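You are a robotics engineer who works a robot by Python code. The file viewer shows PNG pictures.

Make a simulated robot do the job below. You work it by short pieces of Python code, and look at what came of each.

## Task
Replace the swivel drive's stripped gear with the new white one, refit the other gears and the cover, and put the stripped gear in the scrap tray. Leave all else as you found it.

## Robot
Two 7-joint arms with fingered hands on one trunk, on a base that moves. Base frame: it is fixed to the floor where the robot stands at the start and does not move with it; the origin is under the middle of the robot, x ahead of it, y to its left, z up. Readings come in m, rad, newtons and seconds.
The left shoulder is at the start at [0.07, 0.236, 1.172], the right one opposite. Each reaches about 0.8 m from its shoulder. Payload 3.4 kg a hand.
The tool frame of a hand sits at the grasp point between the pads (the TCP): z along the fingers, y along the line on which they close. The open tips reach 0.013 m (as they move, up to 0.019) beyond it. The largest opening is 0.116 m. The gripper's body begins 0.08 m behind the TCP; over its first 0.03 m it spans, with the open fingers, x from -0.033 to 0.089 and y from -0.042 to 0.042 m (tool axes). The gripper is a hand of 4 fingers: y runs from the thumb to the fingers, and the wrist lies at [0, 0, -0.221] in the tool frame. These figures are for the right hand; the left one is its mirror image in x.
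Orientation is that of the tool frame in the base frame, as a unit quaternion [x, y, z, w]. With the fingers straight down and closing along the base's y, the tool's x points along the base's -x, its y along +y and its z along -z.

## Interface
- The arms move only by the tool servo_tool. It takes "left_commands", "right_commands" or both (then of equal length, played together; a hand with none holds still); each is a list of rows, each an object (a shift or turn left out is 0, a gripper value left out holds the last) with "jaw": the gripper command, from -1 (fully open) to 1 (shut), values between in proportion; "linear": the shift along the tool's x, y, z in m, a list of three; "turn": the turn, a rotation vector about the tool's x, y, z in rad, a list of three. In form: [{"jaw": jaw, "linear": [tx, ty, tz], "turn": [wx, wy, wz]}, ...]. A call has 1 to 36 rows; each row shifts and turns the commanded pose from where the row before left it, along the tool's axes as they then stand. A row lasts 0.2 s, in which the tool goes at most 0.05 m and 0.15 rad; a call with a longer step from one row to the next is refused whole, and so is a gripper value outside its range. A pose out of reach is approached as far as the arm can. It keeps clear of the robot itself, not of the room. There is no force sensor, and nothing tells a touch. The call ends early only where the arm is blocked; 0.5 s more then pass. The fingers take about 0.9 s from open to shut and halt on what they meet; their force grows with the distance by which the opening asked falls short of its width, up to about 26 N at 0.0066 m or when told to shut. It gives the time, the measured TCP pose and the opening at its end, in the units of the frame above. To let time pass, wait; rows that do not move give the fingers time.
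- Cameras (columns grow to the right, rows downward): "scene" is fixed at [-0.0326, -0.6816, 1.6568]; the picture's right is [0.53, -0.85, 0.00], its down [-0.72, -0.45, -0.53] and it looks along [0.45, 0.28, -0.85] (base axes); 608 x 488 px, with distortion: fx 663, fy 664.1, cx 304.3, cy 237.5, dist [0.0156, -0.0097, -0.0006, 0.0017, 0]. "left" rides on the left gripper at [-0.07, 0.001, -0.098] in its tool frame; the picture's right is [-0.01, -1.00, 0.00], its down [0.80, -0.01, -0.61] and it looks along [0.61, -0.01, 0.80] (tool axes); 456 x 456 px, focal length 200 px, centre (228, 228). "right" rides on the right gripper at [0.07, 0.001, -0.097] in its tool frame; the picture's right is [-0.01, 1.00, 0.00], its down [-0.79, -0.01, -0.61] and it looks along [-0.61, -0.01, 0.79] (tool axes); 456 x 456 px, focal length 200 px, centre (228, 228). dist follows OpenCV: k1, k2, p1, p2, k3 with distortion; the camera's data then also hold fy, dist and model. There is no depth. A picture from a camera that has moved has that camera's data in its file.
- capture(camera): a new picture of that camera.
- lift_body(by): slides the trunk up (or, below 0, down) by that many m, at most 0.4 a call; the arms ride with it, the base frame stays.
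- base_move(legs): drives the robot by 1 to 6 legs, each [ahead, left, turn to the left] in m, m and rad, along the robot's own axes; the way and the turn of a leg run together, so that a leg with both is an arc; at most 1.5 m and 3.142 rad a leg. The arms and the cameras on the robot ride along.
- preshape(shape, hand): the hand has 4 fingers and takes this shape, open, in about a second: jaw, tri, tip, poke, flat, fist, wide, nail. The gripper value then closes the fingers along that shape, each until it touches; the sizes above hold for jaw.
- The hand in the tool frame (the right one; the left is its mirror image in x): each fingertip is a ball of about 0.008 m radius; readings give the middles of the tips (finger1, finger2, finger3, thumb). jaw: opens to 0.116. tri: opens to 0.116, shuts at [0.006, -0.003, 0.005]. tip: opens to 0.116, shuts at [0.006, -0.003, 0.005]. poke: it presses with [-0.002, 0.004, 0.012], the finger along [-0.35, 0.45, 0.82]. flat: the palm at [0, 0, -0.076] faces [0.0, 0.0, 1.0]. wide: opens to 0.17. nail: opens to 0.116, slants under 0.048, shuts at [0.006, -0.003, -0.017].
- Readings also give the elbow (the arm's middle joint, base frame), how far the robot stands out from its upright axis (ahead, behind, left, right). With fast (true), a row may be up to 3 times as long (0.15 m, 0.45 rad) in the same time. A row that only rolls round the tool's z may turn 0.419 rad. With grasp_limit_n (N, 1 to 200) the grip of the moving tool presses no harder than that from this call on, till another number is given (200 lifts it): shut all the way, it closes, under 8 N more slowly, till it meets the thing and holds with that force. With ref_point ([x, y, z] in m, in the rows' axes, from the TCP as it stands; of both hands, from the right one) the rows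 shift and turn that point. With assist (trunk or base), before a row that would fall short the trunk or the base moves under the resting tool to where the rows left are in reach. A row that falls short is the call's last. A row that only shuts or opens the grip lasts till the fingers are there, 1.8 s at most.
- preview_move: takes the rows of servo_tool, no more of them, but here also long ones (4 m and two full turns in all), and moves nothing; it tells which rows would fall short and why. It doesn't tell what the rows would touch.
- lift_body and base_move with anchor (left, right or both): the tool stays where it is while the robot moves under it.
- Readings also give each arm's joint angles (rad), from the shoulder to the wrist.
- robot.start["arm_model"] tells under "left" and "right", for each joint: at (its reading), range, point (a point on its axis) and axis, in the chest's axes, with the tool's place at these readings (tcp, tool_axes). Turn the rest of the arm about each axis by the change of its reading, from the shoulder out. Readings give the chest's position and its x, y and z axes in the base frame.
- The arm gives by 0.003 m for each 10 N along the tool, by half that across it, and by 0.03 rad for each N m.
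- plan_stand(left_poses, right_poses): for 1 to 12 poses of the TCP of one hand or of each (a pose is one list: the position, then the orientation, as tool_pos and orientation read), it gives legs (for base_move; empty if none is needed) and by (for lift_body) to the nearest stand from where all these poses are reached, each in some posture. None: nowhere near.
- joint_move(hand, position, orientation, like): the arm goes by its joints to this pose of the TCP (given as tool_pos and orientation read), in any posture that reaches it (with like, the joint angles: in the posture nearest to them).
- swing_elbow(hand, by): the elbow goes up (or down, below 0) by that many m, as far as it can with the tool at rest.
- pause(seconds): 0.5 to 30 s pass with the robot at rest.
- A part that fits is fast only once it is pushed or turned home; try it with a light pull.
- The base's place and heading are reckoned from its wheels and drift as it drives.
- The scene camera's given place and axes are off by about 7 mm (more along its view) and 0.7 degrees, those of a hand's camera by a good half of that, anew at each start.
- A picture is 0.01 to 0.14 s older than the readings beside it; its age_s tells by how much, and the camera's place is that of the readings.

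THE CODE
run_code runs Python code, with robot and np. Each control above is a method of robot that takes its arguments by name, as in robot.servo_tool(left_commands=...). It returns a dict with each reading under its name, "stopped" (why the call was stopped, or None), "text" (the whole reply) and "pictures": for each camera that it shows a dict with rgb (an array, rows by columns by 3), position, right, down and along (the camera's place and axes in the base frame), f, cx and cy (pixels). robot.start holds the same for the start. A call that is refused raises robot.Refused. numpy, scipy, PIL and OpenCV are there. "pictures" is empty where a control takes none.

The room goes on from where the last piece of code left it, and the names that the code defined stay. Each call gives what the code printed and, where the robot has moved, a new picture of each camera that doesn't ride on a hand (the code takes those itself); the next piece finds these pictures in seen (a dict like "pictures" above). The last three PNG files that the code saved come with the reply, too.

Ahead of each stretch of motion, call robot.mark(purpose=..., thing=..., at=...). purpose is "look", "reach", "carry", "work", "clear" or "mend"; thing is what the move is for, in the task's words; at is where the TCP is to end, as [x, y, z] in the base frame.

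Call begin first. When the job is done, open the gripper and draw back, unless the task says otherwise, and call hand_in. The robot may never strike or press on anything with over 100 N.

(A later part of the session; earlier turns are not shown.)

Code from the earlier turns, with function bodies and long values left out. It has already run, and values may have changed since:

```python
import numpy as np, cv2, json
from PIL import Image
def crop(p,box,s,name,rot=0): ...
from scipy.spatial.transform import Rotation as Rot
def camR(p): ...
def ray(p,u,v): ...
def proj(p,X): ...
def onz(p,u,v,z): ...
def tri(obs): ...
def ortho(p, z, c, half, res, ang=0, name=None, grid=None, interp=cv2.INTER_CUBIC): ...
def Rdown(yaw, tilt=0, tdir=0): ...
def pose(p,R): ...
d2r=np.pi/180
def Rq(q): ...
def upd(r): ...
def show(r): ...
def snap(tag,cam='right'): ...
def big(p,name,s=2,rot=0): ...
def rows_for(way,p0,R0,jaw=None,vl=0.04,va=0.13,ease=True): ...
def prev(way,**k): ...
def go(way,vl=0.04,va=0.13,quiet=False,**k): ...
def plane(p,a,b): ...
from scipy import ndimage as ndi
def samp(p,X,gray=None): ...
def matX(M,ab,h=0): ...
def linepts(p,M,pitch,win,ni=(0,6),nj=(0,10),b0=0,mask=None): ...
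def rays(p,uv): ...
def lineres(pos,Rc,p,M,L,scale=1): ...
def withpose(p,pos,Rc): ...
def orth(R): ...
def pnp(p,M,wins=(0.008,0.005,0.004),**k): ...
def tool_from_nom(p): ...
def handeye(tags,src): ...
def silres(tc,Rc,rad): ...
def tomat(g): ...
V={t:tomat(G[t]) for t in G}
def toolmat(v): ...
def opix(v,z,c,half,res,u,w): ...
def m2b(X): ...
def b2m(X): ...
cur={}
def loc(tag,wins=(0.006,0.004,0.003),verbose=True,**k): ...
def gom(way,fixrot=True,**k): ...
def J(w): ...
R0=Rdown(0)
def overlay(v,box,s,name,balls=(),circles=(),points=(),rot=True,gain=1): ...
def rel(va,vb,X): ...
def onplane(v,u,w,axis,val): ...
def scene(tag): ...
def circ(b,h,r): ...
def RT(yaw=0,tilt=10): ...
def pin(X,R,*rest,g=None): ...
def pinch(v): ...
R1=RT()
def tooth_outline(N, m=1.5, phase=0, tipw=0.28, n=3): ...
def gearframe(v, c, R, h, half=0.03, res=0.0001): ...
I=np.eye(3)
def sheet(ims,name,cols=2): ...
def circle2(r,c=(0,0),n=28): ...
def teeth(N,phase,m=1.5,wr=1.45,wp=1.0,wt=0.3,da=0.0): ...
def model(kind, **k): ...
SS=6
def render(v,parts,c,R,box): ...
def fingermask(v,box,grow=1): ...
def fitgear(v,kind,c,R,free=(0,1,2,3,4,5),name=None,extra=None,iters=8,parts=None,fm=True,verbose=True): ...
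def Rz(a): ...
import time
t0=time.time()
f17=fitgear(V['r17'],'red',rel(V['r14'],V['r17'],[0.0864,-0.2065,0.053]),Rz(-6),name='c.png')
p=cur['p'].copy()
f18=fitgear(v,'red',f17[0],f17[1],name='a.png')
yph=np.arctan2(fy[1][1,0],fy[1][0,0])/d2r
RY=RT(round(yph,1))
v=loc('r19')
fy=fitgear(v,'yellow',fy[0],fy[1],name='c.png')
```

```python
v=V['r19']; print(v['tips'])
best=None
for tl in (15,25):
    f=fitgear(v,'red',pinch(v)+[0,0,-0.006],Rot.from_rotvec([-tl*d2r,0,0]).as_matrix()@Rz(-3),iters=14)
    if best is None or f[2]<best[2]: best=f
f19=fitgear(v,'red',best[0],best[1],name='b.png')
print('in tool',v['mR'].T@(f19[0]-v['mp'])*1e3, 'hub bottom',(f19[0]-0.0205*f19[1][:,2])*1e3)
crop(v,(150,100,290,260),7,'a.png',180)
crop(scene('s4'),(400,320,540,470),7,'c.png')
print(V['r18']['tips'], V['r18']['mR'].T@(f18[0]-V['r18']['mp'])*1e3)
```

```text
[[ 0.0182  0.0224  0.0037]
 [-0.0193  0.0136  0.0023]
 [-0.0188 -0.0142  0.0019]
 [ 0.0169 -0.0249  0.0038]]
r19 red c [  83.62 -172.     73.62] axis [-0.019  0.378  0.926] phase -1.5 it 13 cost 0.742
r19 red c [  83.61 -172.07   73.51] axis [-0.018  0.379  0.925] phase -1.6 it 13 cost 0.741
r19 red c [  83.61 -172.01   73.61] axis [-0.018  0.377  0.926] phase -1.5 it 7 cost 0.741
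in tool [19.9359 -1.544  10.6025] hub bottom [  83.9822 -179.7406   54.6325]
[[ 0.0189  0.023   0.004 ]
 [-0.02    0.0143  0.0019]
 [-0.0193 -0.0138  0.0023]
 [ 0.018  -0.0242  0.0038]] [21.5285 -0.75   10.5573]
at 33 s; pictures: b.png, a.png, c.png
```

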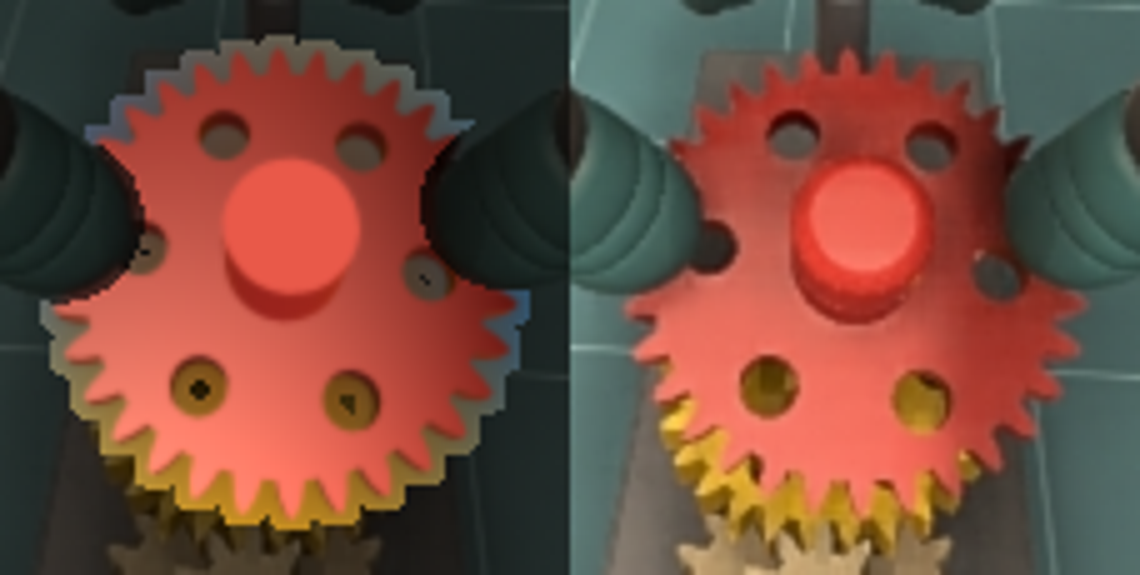

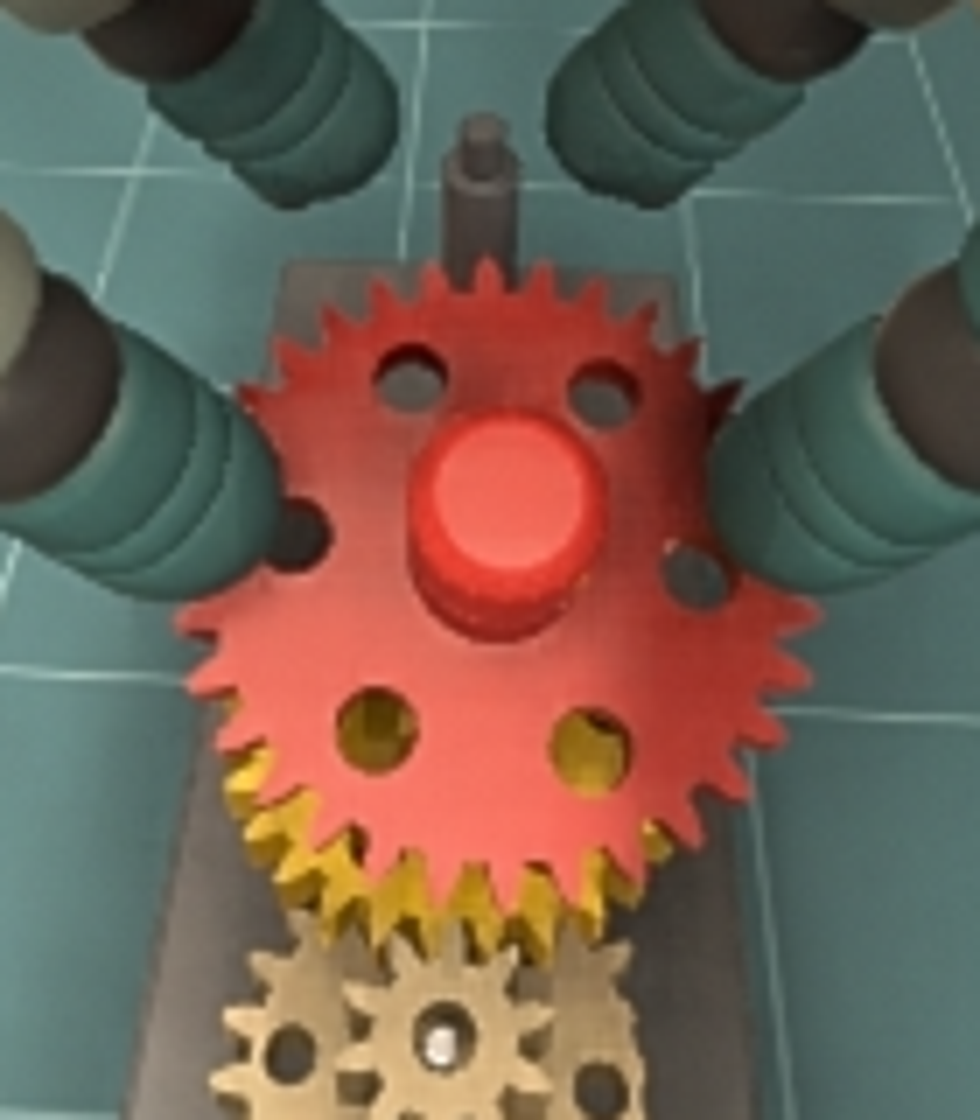

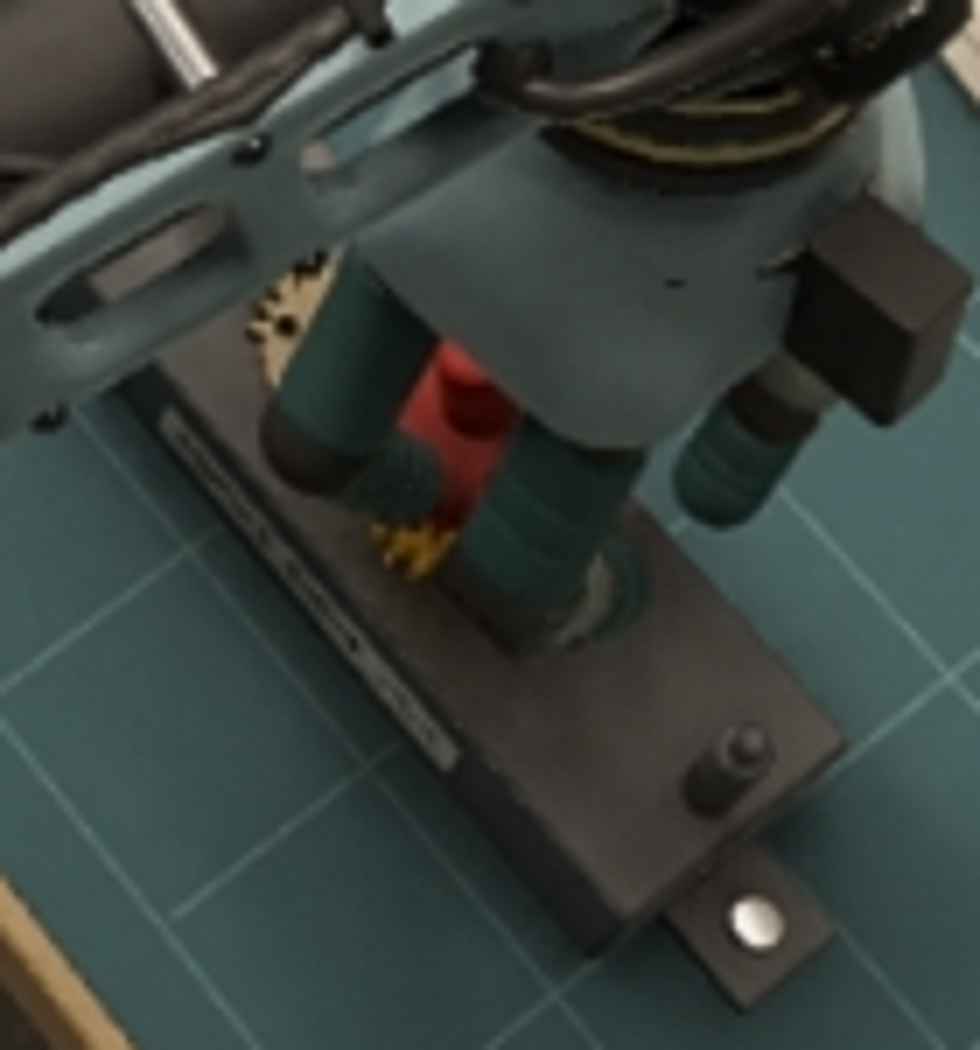

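```python
robot.mark(purpose='mend',thing='red gear',at=[float(x) for x in m2b(pin([0.05,-0.315,0.028],R1)[0])])
p=cur['p'].copy()
gom([(p+[0,0,0.012],None,None,2),(p+[0,0,0.026],None,None,2)])
v=loc('r20'); print(pinch(v)*1e3, v['tips'])
f20=fitgear(v,'red',rel(V['r19'],v,f19[0]),v['mR']@V['r19']['mR'].T@f19[1],name='b.png',iters=12)
big(v,'a.png',2,180)
```

```text
t 34.8 stopped None p [0.3125, -0.7219, 0.9099] yaw -18.95 z [-0.0536 -0.1582 -0.9859] w 0.0285 
  q [-0.855, 0.614, 1.293, 2.002, 0.925, -1.904, -0.267] elbow [0.0859, -0.5158, 1.0281] chest [0.1719, -0.1015, 1.1713] base [0.1714, -0.1015, 0.005]
  err mm [2.4175 0.9103 0.8986] rot [ 0.0079 -0.0014 -0.0023]
r20 n 54 res 0.060 tool mm [  86.28 -190.    106.23] z [ 0.01   -0.1705 -0.9853] yaw 3.61 | vis-read [-1.4  0.   0.2] vis-cmd [0.5 1.8 1.1]
[  85.1443 -172.1659   98.0552] [[ 0.0196  0.0224  0.0057]
 [-0.0185  0.0168  0.0044]
 [-0.0189 -0.0175  0.0038]
 [ 0.0186 -0.0236  0.0057]]
r20 red c [  84.89 -172.65   90.65] axis [-0.01   0.246  0.969] phase -2.4 it 11 cost 0.719
at 35 s; pictures: scene, b.png, a.png
```

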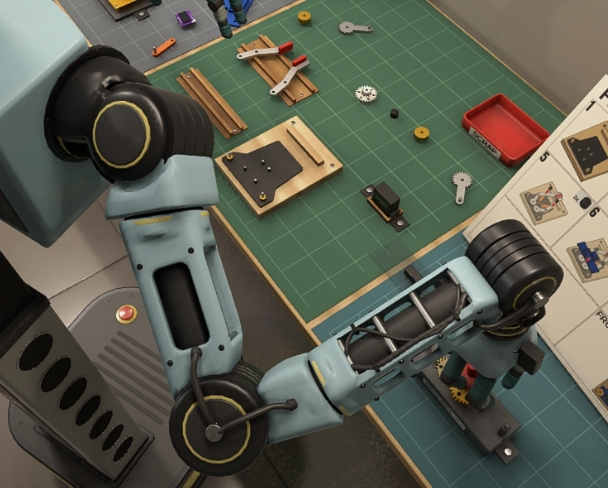

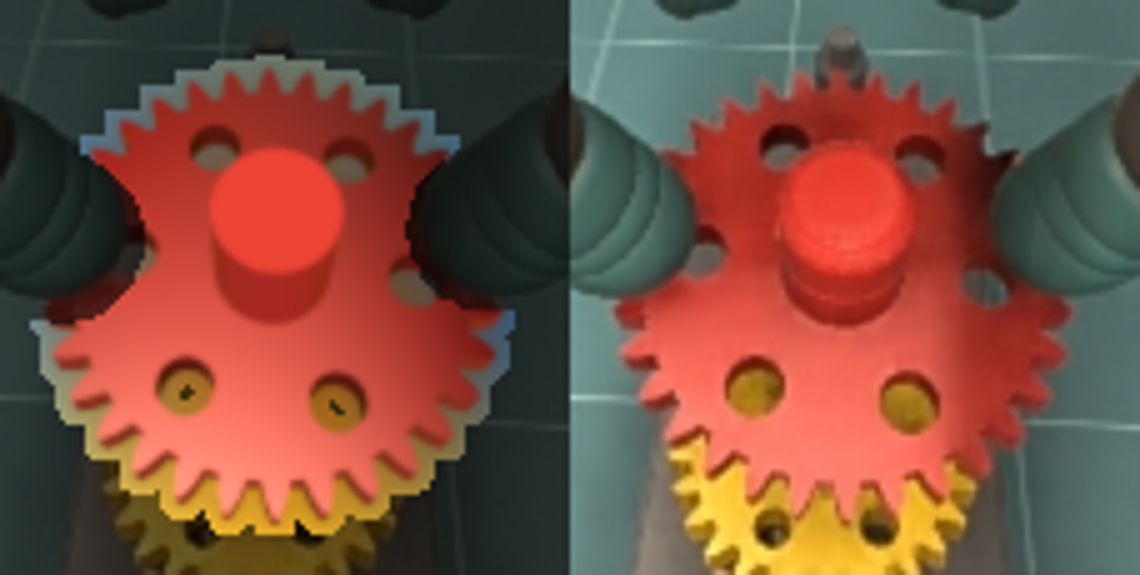

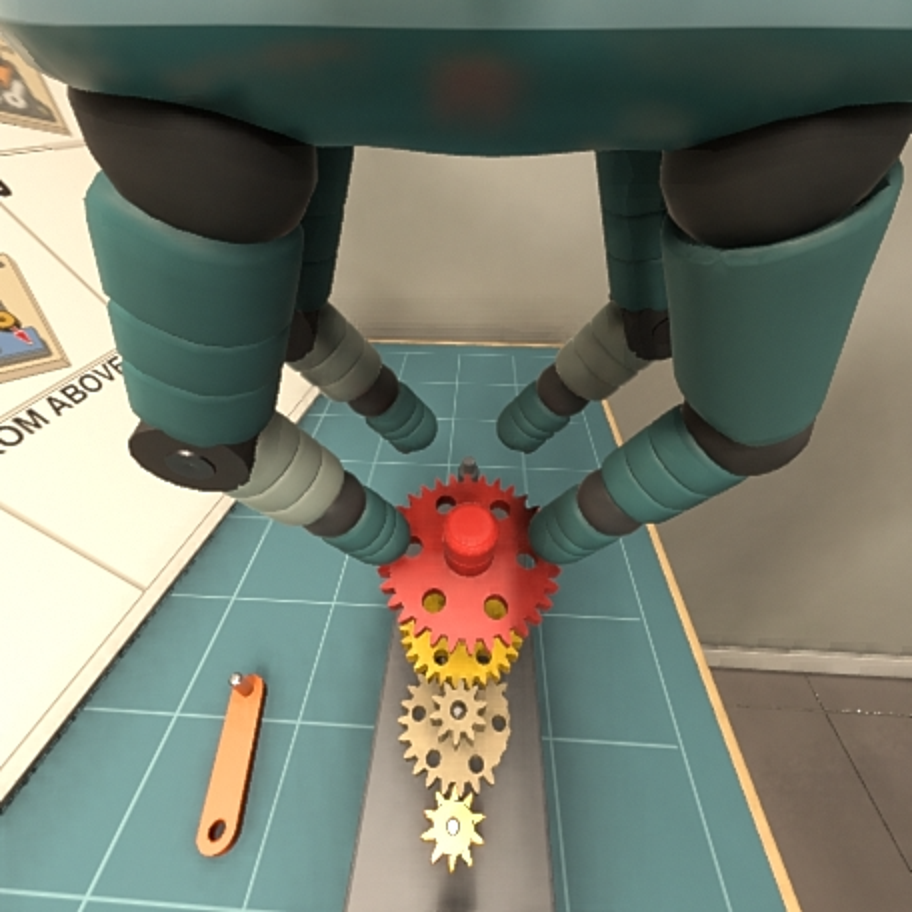

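```python
Rl=RT(0,-4)
gom([pin([0.06,-0.22,0.098],RT(2,5),None,2),pin([0.05,-0.305,0.08],Rl,None,3),pin([0.05,-0.315,0.042],Rl,None,2)])
v=loc('r21'); print(pinch(v)*1e3, v['tips'])
f21=fitgear(v,'red',rel(V['r20'],v,f20[0]),v['mR']@V['r20']['mR'].T@f20[1],name='b.png',iters=12)
big(v,'a.png',2,180)
```

```text
t 36.9 stopped None p [0.2198, -0.8411, 0.8482] yaw -22.27 z [ 0.0286  0.0649 -0.9975] w 0.0288 
  q [-0.819, 0.855, 1.368, 1.051, 1.016, -1.707, -0.819] elbow [0.1322, -0.5622, 1.0598] chest [0.171, -0.1015, 1.1713] base [0.1713, -0.1015, 0.005]
  err mm [-1.3382  0.9957 -0.2369] rot [ 0.0051 -0.0009  0.0027]
r21 n 34 res 0.047 tool mm [  46.65 -335.66   43.91] z [ 0.0002  0.0695 -0.9976] yaw 0.20 | vis-read [-1.2  0.  -0.4] vis-cmd [-2.8  0.4 -0.6]
[  46.5885 -316.3549   40.2394] [[ 0.0196  0.0224  0.0057]
 [-0.0191  0.0178  0.0057]
 [-0.0183 -0.0189  0.0033]
 [ 0.0193 -0.0239  0.0038]]
r21 red c [  46.33 -314.91   33.8 ] axis [-0.003  0.014  1.   ] phase -5.8 it 11 cost 0.409
at 37 s; pictures: scene, b.png, a.png
```

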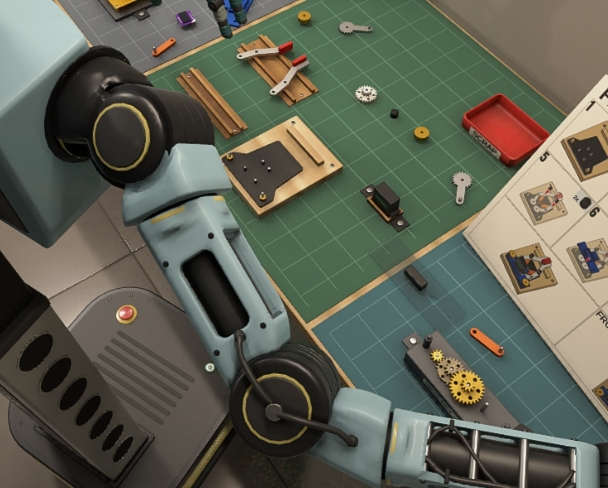

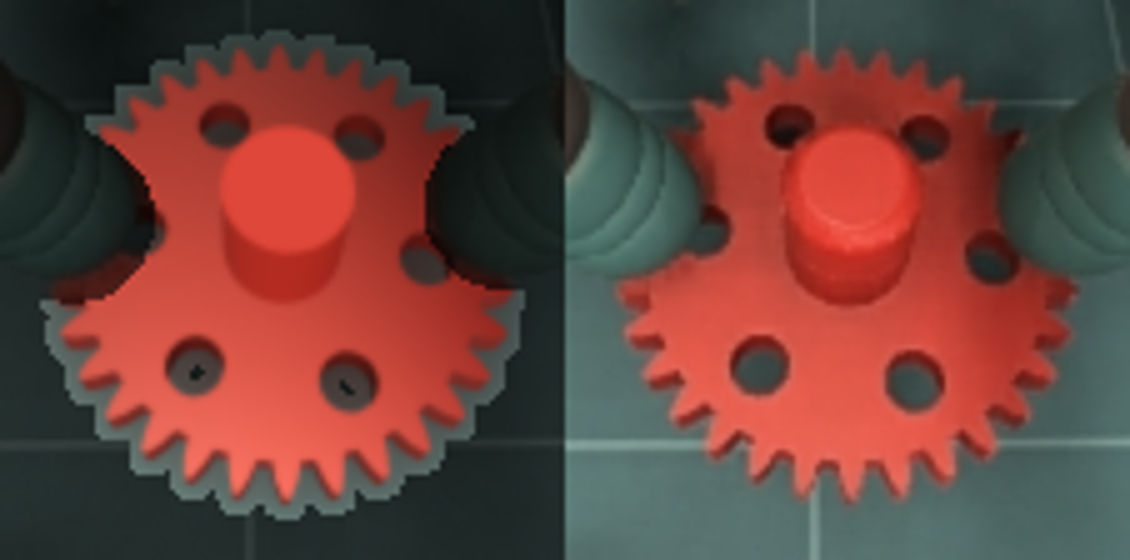

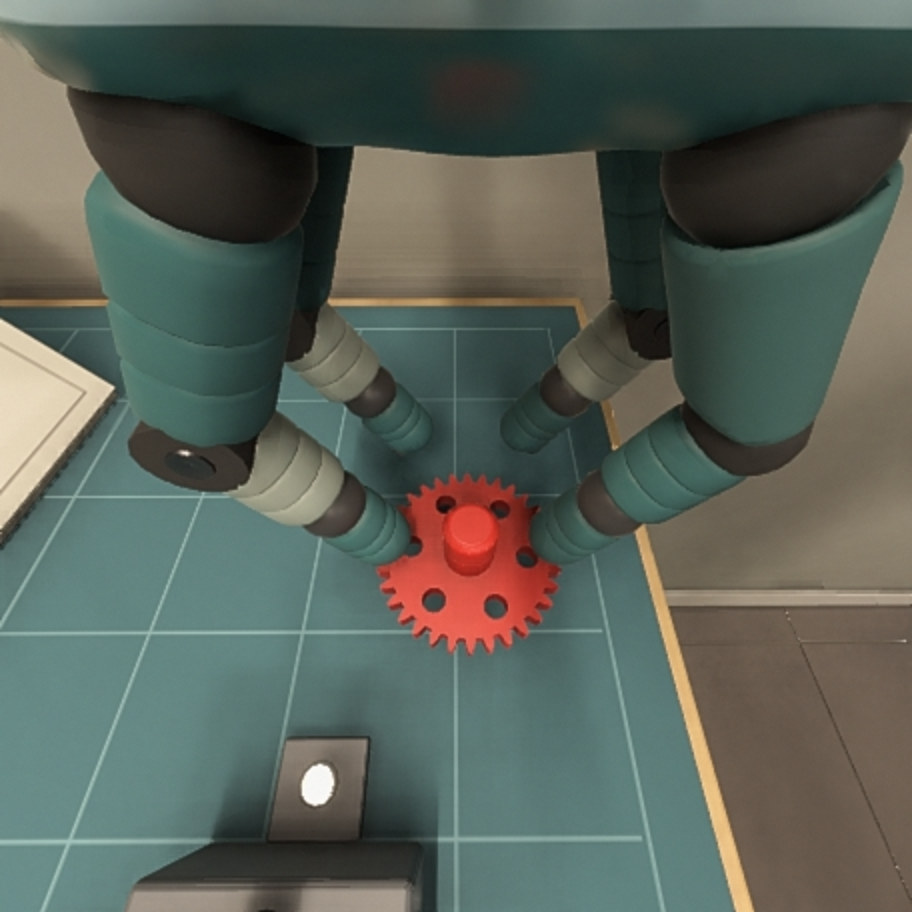

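```python
p=cur['p'].copy()
gom([(p+[0,0,-0.0128],None,None,3)])
v=loc('r22'); print(pinch(v)*1e3)
f22=fitgear(v,'red',rel(V['r21'],v,f21[0]),f21[1])
if f22[0][2]<0.0222:
    gom([(cur['p'],None,J(0.055),1)])
    v=loc('r23'); print(pinch(v)*1e3, v['tips'])
    f23=fitgear(v,'red',f22[0],f22[1],name='b.png')
big(v,'a.png',2,180)
```

```text
t 38.1 stopped None p [0.2231, -0.8416, 0.836] yaw -22.43 z [ 0.0282  0.0621 -0.9977] w 0.0283 
  q [-0.796, 0.855, 1.332, 1.033, 1.011, -1.679, -0.819] elbow [0.1291, -0.5617, 1.0569] chest [0.171, -0.1015, 1.1713] base [0.1713, -0.1015, 0.005]
  err mm [1.9618 0.4957 0.3631] rot [ 0.0024 -0.0003 -0.0001]
r22 n 33 res 0.044 tool mm [  49.82 -334.48   32.23] z [ 0.001   0.0681 -0.9977] yaw 0.17 | vis-read [-1.3  0.4  0.1] vis-cmd [0.3 1.6 0.5]
[  49.763  -315.1819   28.54  ]
r22 red c [  49.7  -313.74   22.44] axis [0.001 0.007 1.   ] phase -5.9 it 7 cost 0.465
at 38 s; pictures: scene, a.png
```

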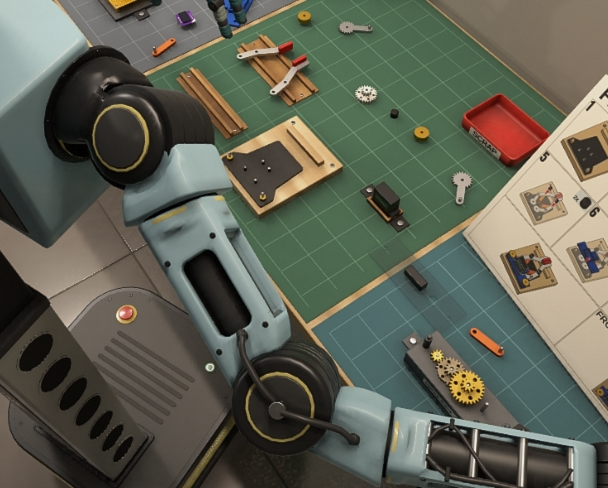

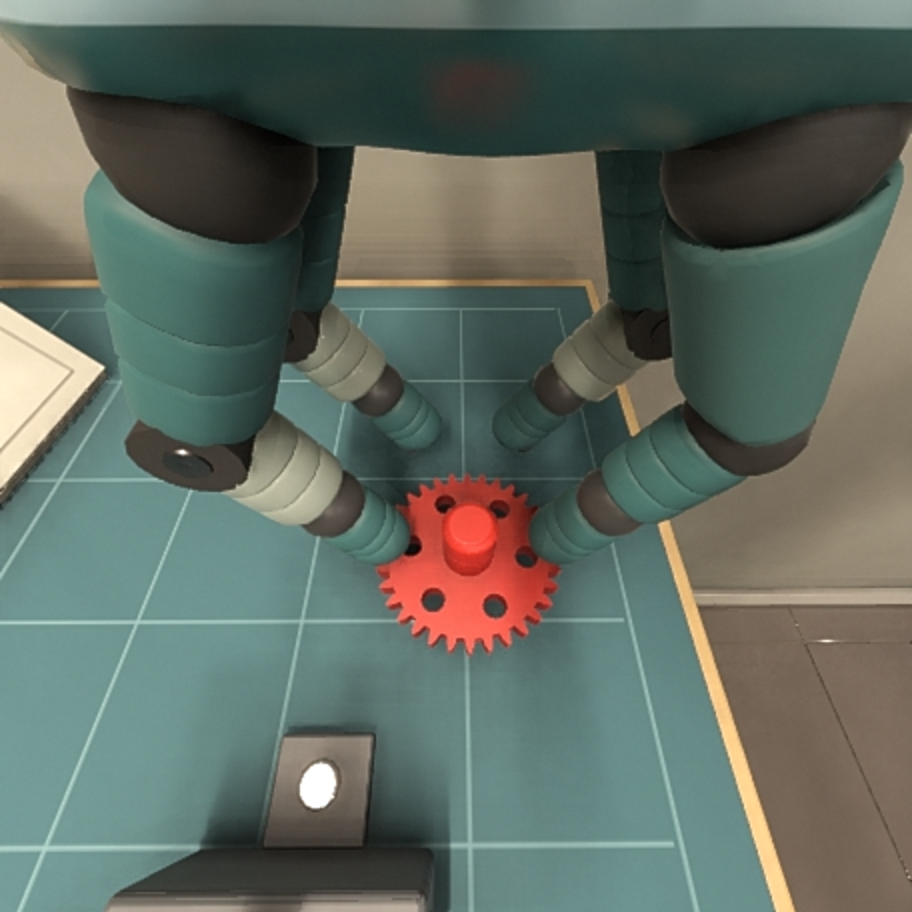

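```python
p=cur['p'].copy()
gom([(p+[0,0,-0.0016],None,None,2),(p+[0,0,-0.0016],None,J(0.055),1)])
v=loc('r23'); print(pinch(v)*1e3, v['tips'])
f23=fitgear(v,'red',f22[0],f22[1],name='b.png')
big(v,'a.png',2,180)
```

```text
t 39.5 stopped None p [0.2223, -0.8407, 0.8334] yaw -22.43 z [ 0.0282  0.0621 -0.9977] w 0.0544 
  q [-0.794, 0.853, 1.33, 1.03, 1.009, -1.674, -0.822] elbow [0.1291, -0.5617, 1.0569] chest [0.171, -0.1014, 1.1713] base [0.1713, -0.1015, 0.005]
  err mm [ 1.1618  1.3957 -0.6369] rot [ 0.0024 -0.0003 -0.0001]
r23 n 36 res 0.057 tool mm [  49.04 -334.72   30.54] z [ 0.0012  0.0661 -0.9978] yaw 0.18 | vis-read [-1.  -0.4  1. ] vis-cmd [-0.4  1.4  0.4]
[  48.99   -315.4272   26.8075] [[ 0.019   0.035   0.0052]
 [-0.0193  0.0356  0.0038]
 [-0.0189 -0.0347  0.0059]
 [ 0.0187 -0.0351  0.0053]]
r23 red c [  48.62 -313.81   21.08] axis [0.006 0.017 1.   ] phase -5.9 it 7 cost 0.377
at 40 s; pictures: scene, b.png, a.png
```

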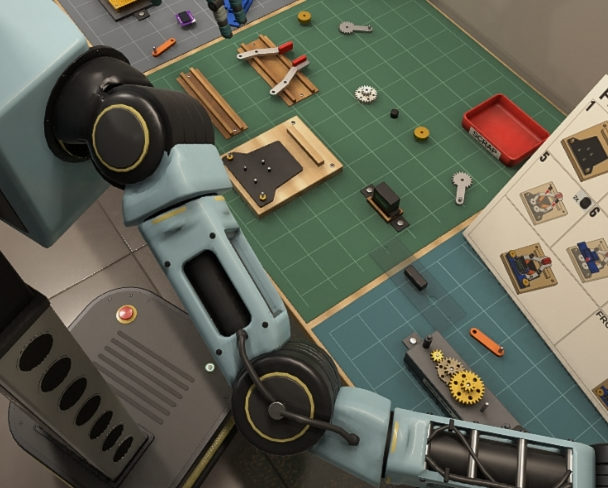

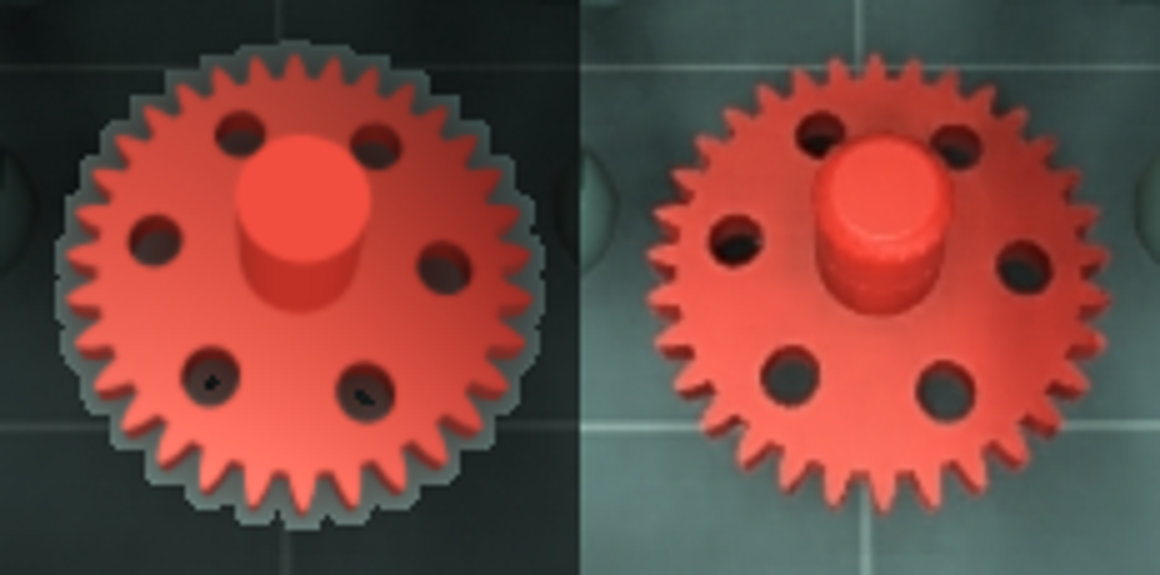

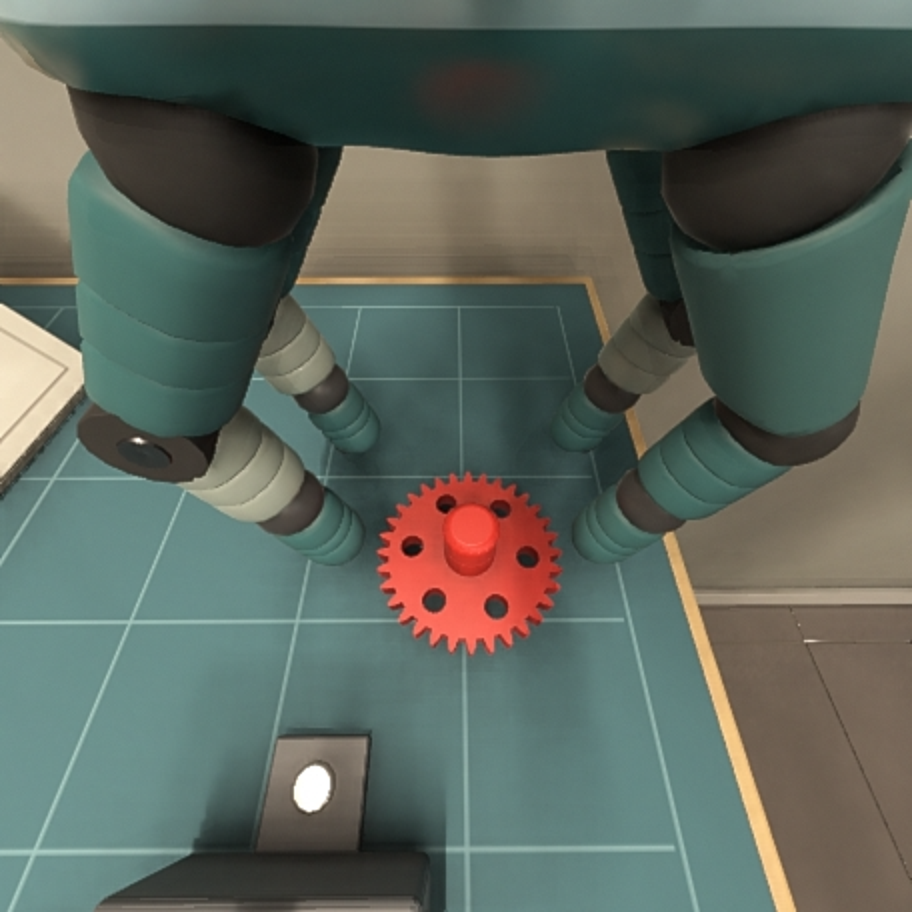

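```python
RED=f23
robot.mark(purpose='reach',thing='yellow gear',at=[float(x) for x in m2b([0.0864,-0.1747,0.0485])])
p=cur['p'].copy()
gom([(p+[0,0,0.025],None,None,1),([0.055,-0.305,0.087],R0),([0.0864,-0.19,0.087],R0,J(0.046)),([0.0864,-0.1747,0.068],R0,None,2)])
v=loc('r24')
big(v,'a.png',2,180)
fy=fitgear(v,'yellow',[0.0864,-0.1747,0.0443],Rz(3.7),name='c.png',iters=12)
crop(v,(170,130,270,240),9,'b.png',180)
```

```text
t 41.7 stopped None p [0.316, -0.7106, 0.8717] yaw -22.33 z [ 0.  0. -1.] w 0.0461 
  q [-0.801, 0.599, 1.237, 1.881, 1.011, -1.878, -0.255] elbow [0.0988, -0.5115, 1.0189] chest [0.1713, -0.1008, 1.1697] base [0.1713, -0.1015, 0.005]
  err mm [-1.1165 -1.8791  0.2029] rot [0.0009 0.0013 0.0047]
r24 n 61 res 0.068 tool mm [  85.85 -177.58   69.  ] z [-0.0009 -0.0024 -1.    ] yaw 0.10 | vis-read [-0.7  0.7  1.2] vis-cmd [-1.  -1.5  1.4]
r24 yellow c [  86.38 -174.46   44.28] axis [-0.     0.002  1.   ] phase 3.8 it 11 cost 0.760
at 42 s; pictures: scene, a.png, c.png, b.png
```

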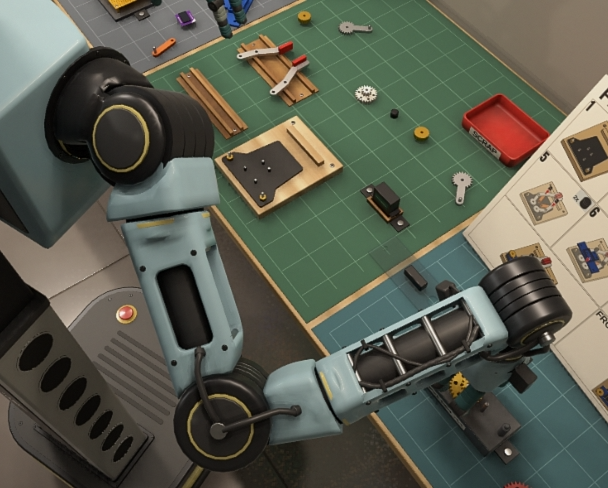

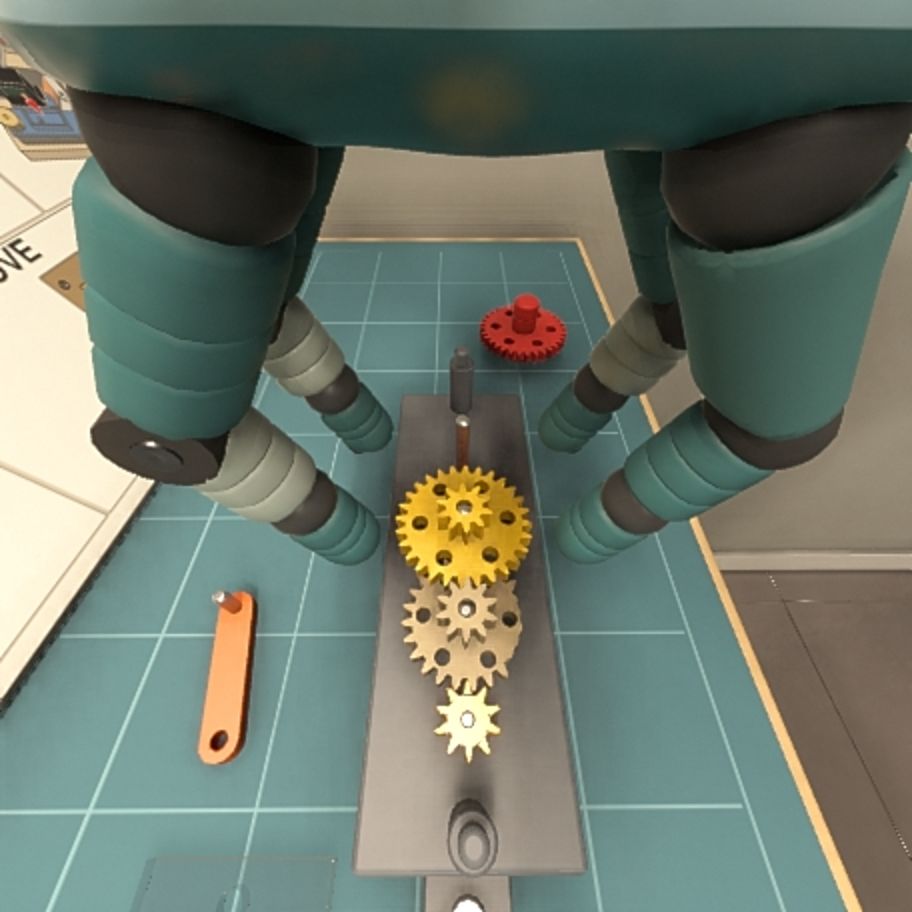

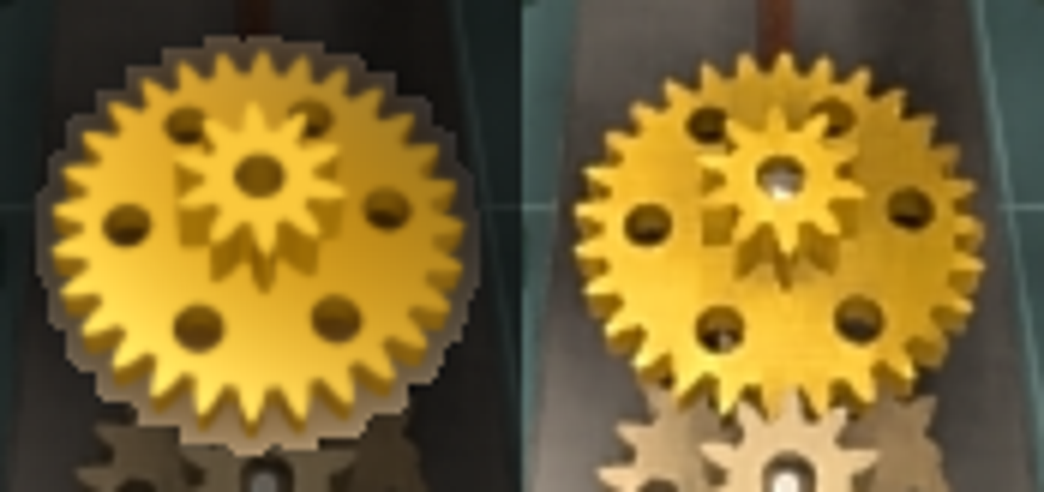

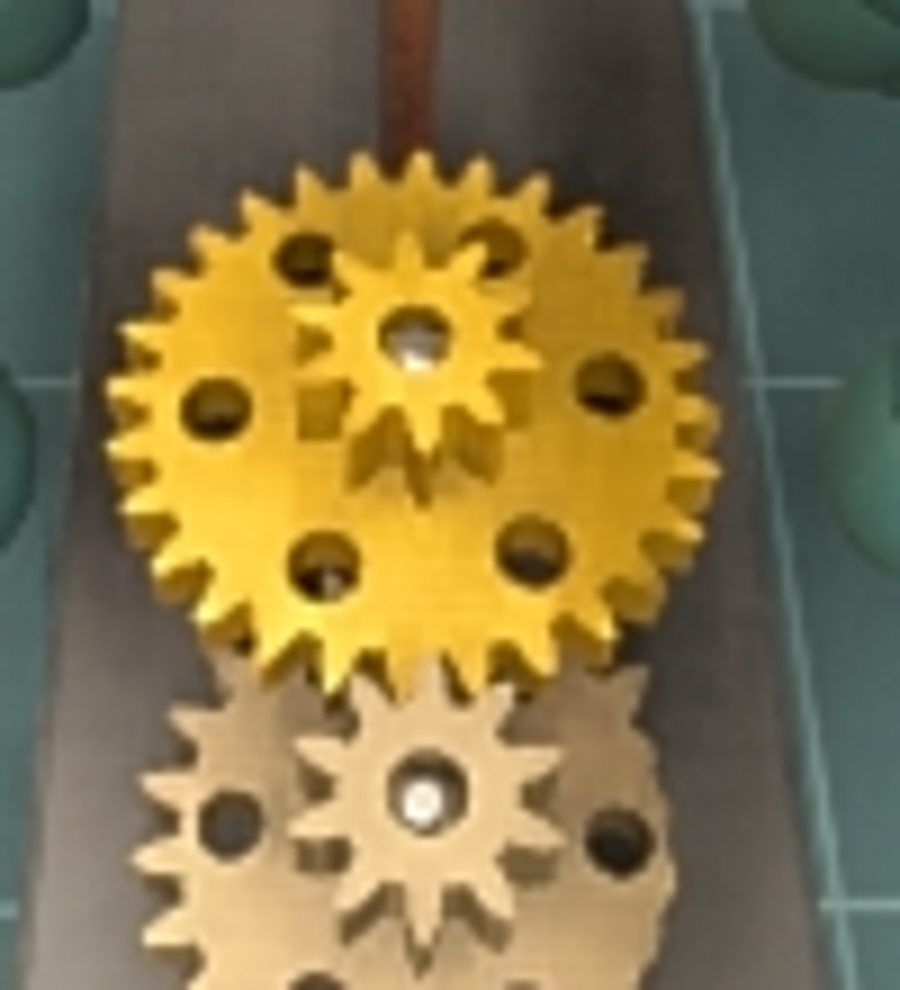

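```python
YSEAT=fy[0].copy()
gom([([0.0864,-0.1745,0.0488],R0,None,3)])
v=loc('r25'); print([((v['mp']+v['mR']@t)*1e3).round(1) for t in v['tips']])
overlay(v,(140,80,300,250),6,'a.png',balls=[(v['mp']+v['mR']@t,0.0075) for t in v['tips']])
```

```text
t 42.7 stopped None p [0.3188, -0.7058, 0.8532] yaw -22.33 z [ 0.  0. -1.] w 0.0461 
  q [-0.794, 0.576, 1.189, 1.874, 0.984, -1.833, -0.255] elbow [0.094, -0.5057, 1.0112] chest [0.1713, -0.1009, 1.1697] base [0.1713, -0.1015, 0.005]
  err mm [-0.012   0.2897  1.9029] rot [-0.001   0.0031  0.0064]
r25 n 43 res 0.037 tool mm [  86.64 -173.16   49.48] z [-0.003  -0.0002 -1.    ] yaw 0.08 | vis-read [-0.6 -0.4  0.2] vis-cmd [-0.8 -0.2  2.1]
[array([ 118.1, -153.5,   44.7]), array([ 117.4, -192.8,   45.6]), array([  56.1, -192.9,   45.2]), array([  55.5, -154.4,   44.8])]
at 43 s; pictures: scene, a.png
```

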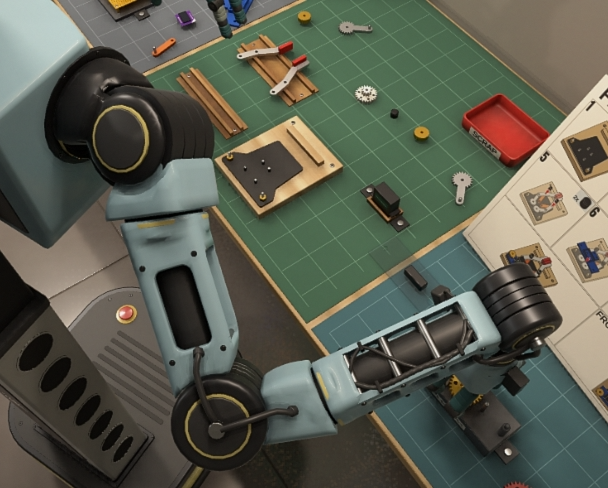

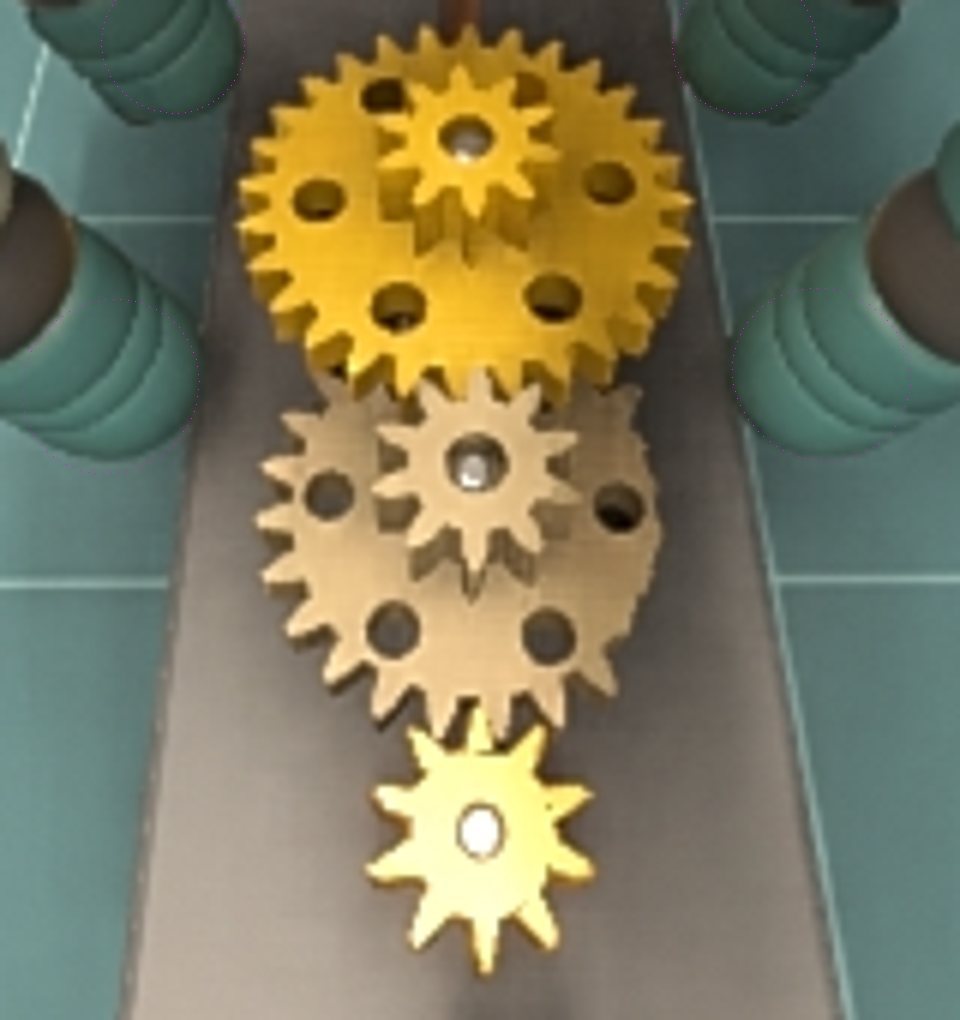

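```python
gom([([0.0864,-0.1745,0.0478],R0,J(0.038),2),([0.0864,-0.1745,0.0478],R0,J(0.018),1)],grasp_limit_n=10)
v=loc('r26'); print(v['tips'],[((v['mp']+v['mR']@t)*1e3).round(1) for t in v['tips']])
overlay(v,(140,80,300,250),6,'a.png',balls=[(v['mp']+v['mR']@t,0.0075) for t in v['tips']])
f26=fitgear(v,'yellow',fy[0],fy[1],name='c.png',iters=12)
```

```text
t 43.9 stopped None p [0.3182, -0.7072, 0.8506] yaw -22.33 z [ 0.  0. -1.] w 0.0301 
  q [-0.792, 0.576, 1.183, 1.869, 0.981, -1.826, -0.257] elbow [0.094, -0.5057, 1.0112] chest [0.1712, -0.1009, 1.1697] base [0.1713, -0.1015, 0.005]
  err mm [0.1187 0.0337 0.9865] rot [-0.      0.0059  0.0079]
r26 n 54 res 0.080 tool mm [  86.84 -173.57   46.84] z [-0.0005 -0.0022 -1.    ] yaw 0.11 | vis-read [-0.4  0.7  0.1] vis-cmd [-0.3  0.8  1.1]
[[ 0.0192  0.0203  0.0033]
 [-0.0188  0.021   0.0043]
 [-0.0192 -0.0227  0.0044]
 [ 0.0187 -0.0191  0.003 ]] [array([ 107.1, -154.3,   43.5]), array([ 107.9, -192.3,   42.6]), array([  64.2, -192.8,   42.5]), array([  67.7, -154.9,   43.8])]
r26 yellow c [  86.33 -174.46   44.1 ] axis [-0.013  0.017  1.   ] phase 1.7 it 11 cost 0.908
at 44 s; pictures: scene, a.png, c.png
```

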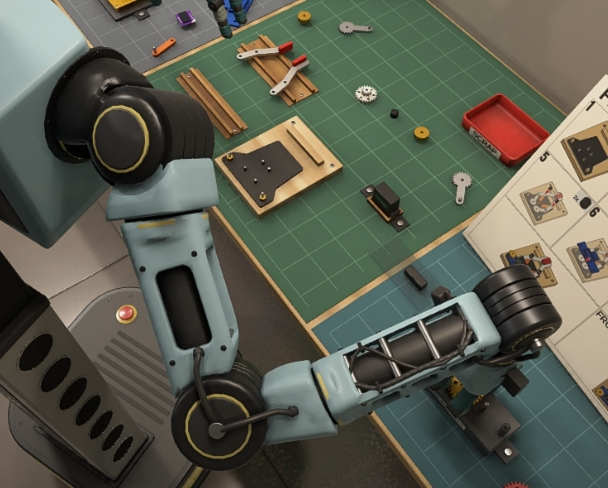

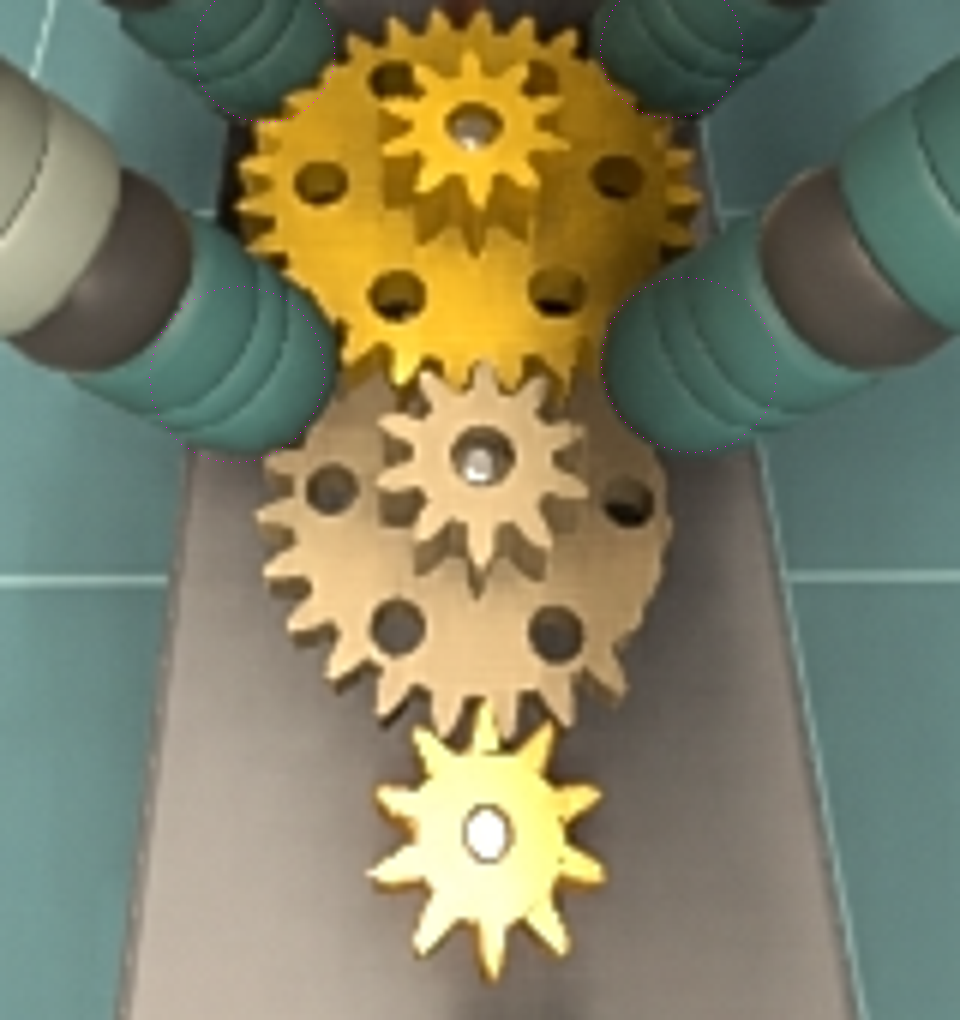

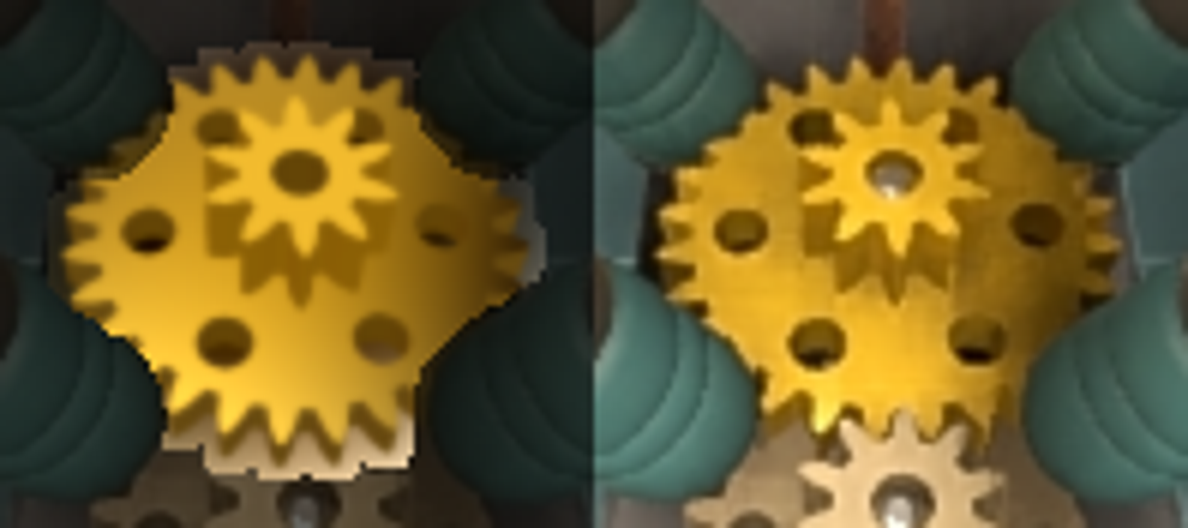

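```python
robot.mark(purpose='carry',thing='yellow gear',at=[float(x) for x in m2b([0.14,-0.30,0.017])])
p=cur['p'].copy()
gom([(p+[0,0.0005,0.012],None,None,3),(p+[0,0.0005,0.036],None,None,3)])
v=loc('r27'); print(v['tips'])
f27=fitgear(v,'yellow',rel(V['r26'],v,f26[0]),f26[1],name='c.png',iters=12)
print('in tool',v['mR'].T@(f27[0]-v['mp'])*1e3,V['r26']['mR'].T@(f26[0]-V['r26']['mp'])*1e3)
big(v,'a.png',2,180)
```

```text
t 45.6 stopped None p [0.3195, -0.7052, 0.8861] yaw -22.84 z [ 0.0083  0.0055 -0.9999] w 0.0182 
  q [-0.796, 0.606, 1.258, 1.901, 1.028, -1.908, -0.232] elbow [0.096, -0.5115, 1.0185] chest [0.1724, -0.1015, 1.1726] base [0.1714, -0.1015, 0.005]
  err mm [1.2266 1.5721 0.4865] rot [ 0.0055 -0.0024 -0.0009]
r27 n 59 res 0.066 tool mm [  87.65 -172.87   82.  ] z [ 0.0045  0.0047 -1.    ] yaw -0.34 | vis-read [-0.  -1.  -0.2] vis-cmd [0.5 1.  0.3]
[[ 0.0186  0.0159  0.0036]
 [-0.0185  0.0157  0.0039]
 [-0.0197 -0.0157  0.0039]
 [ 0.0192 -0.0164  0.0039]]
r27 yellow c [  87.4  -175.33   75.86] axis [ 0.004 -0.162  0.987] phase 2.8 it 11 cost 1.522
in tool [-2.4936 -0.2594  6.1261] [-0.8857 -0.5128  2.7472]
at 46 s; pictures: scene, c.png, a.png
```

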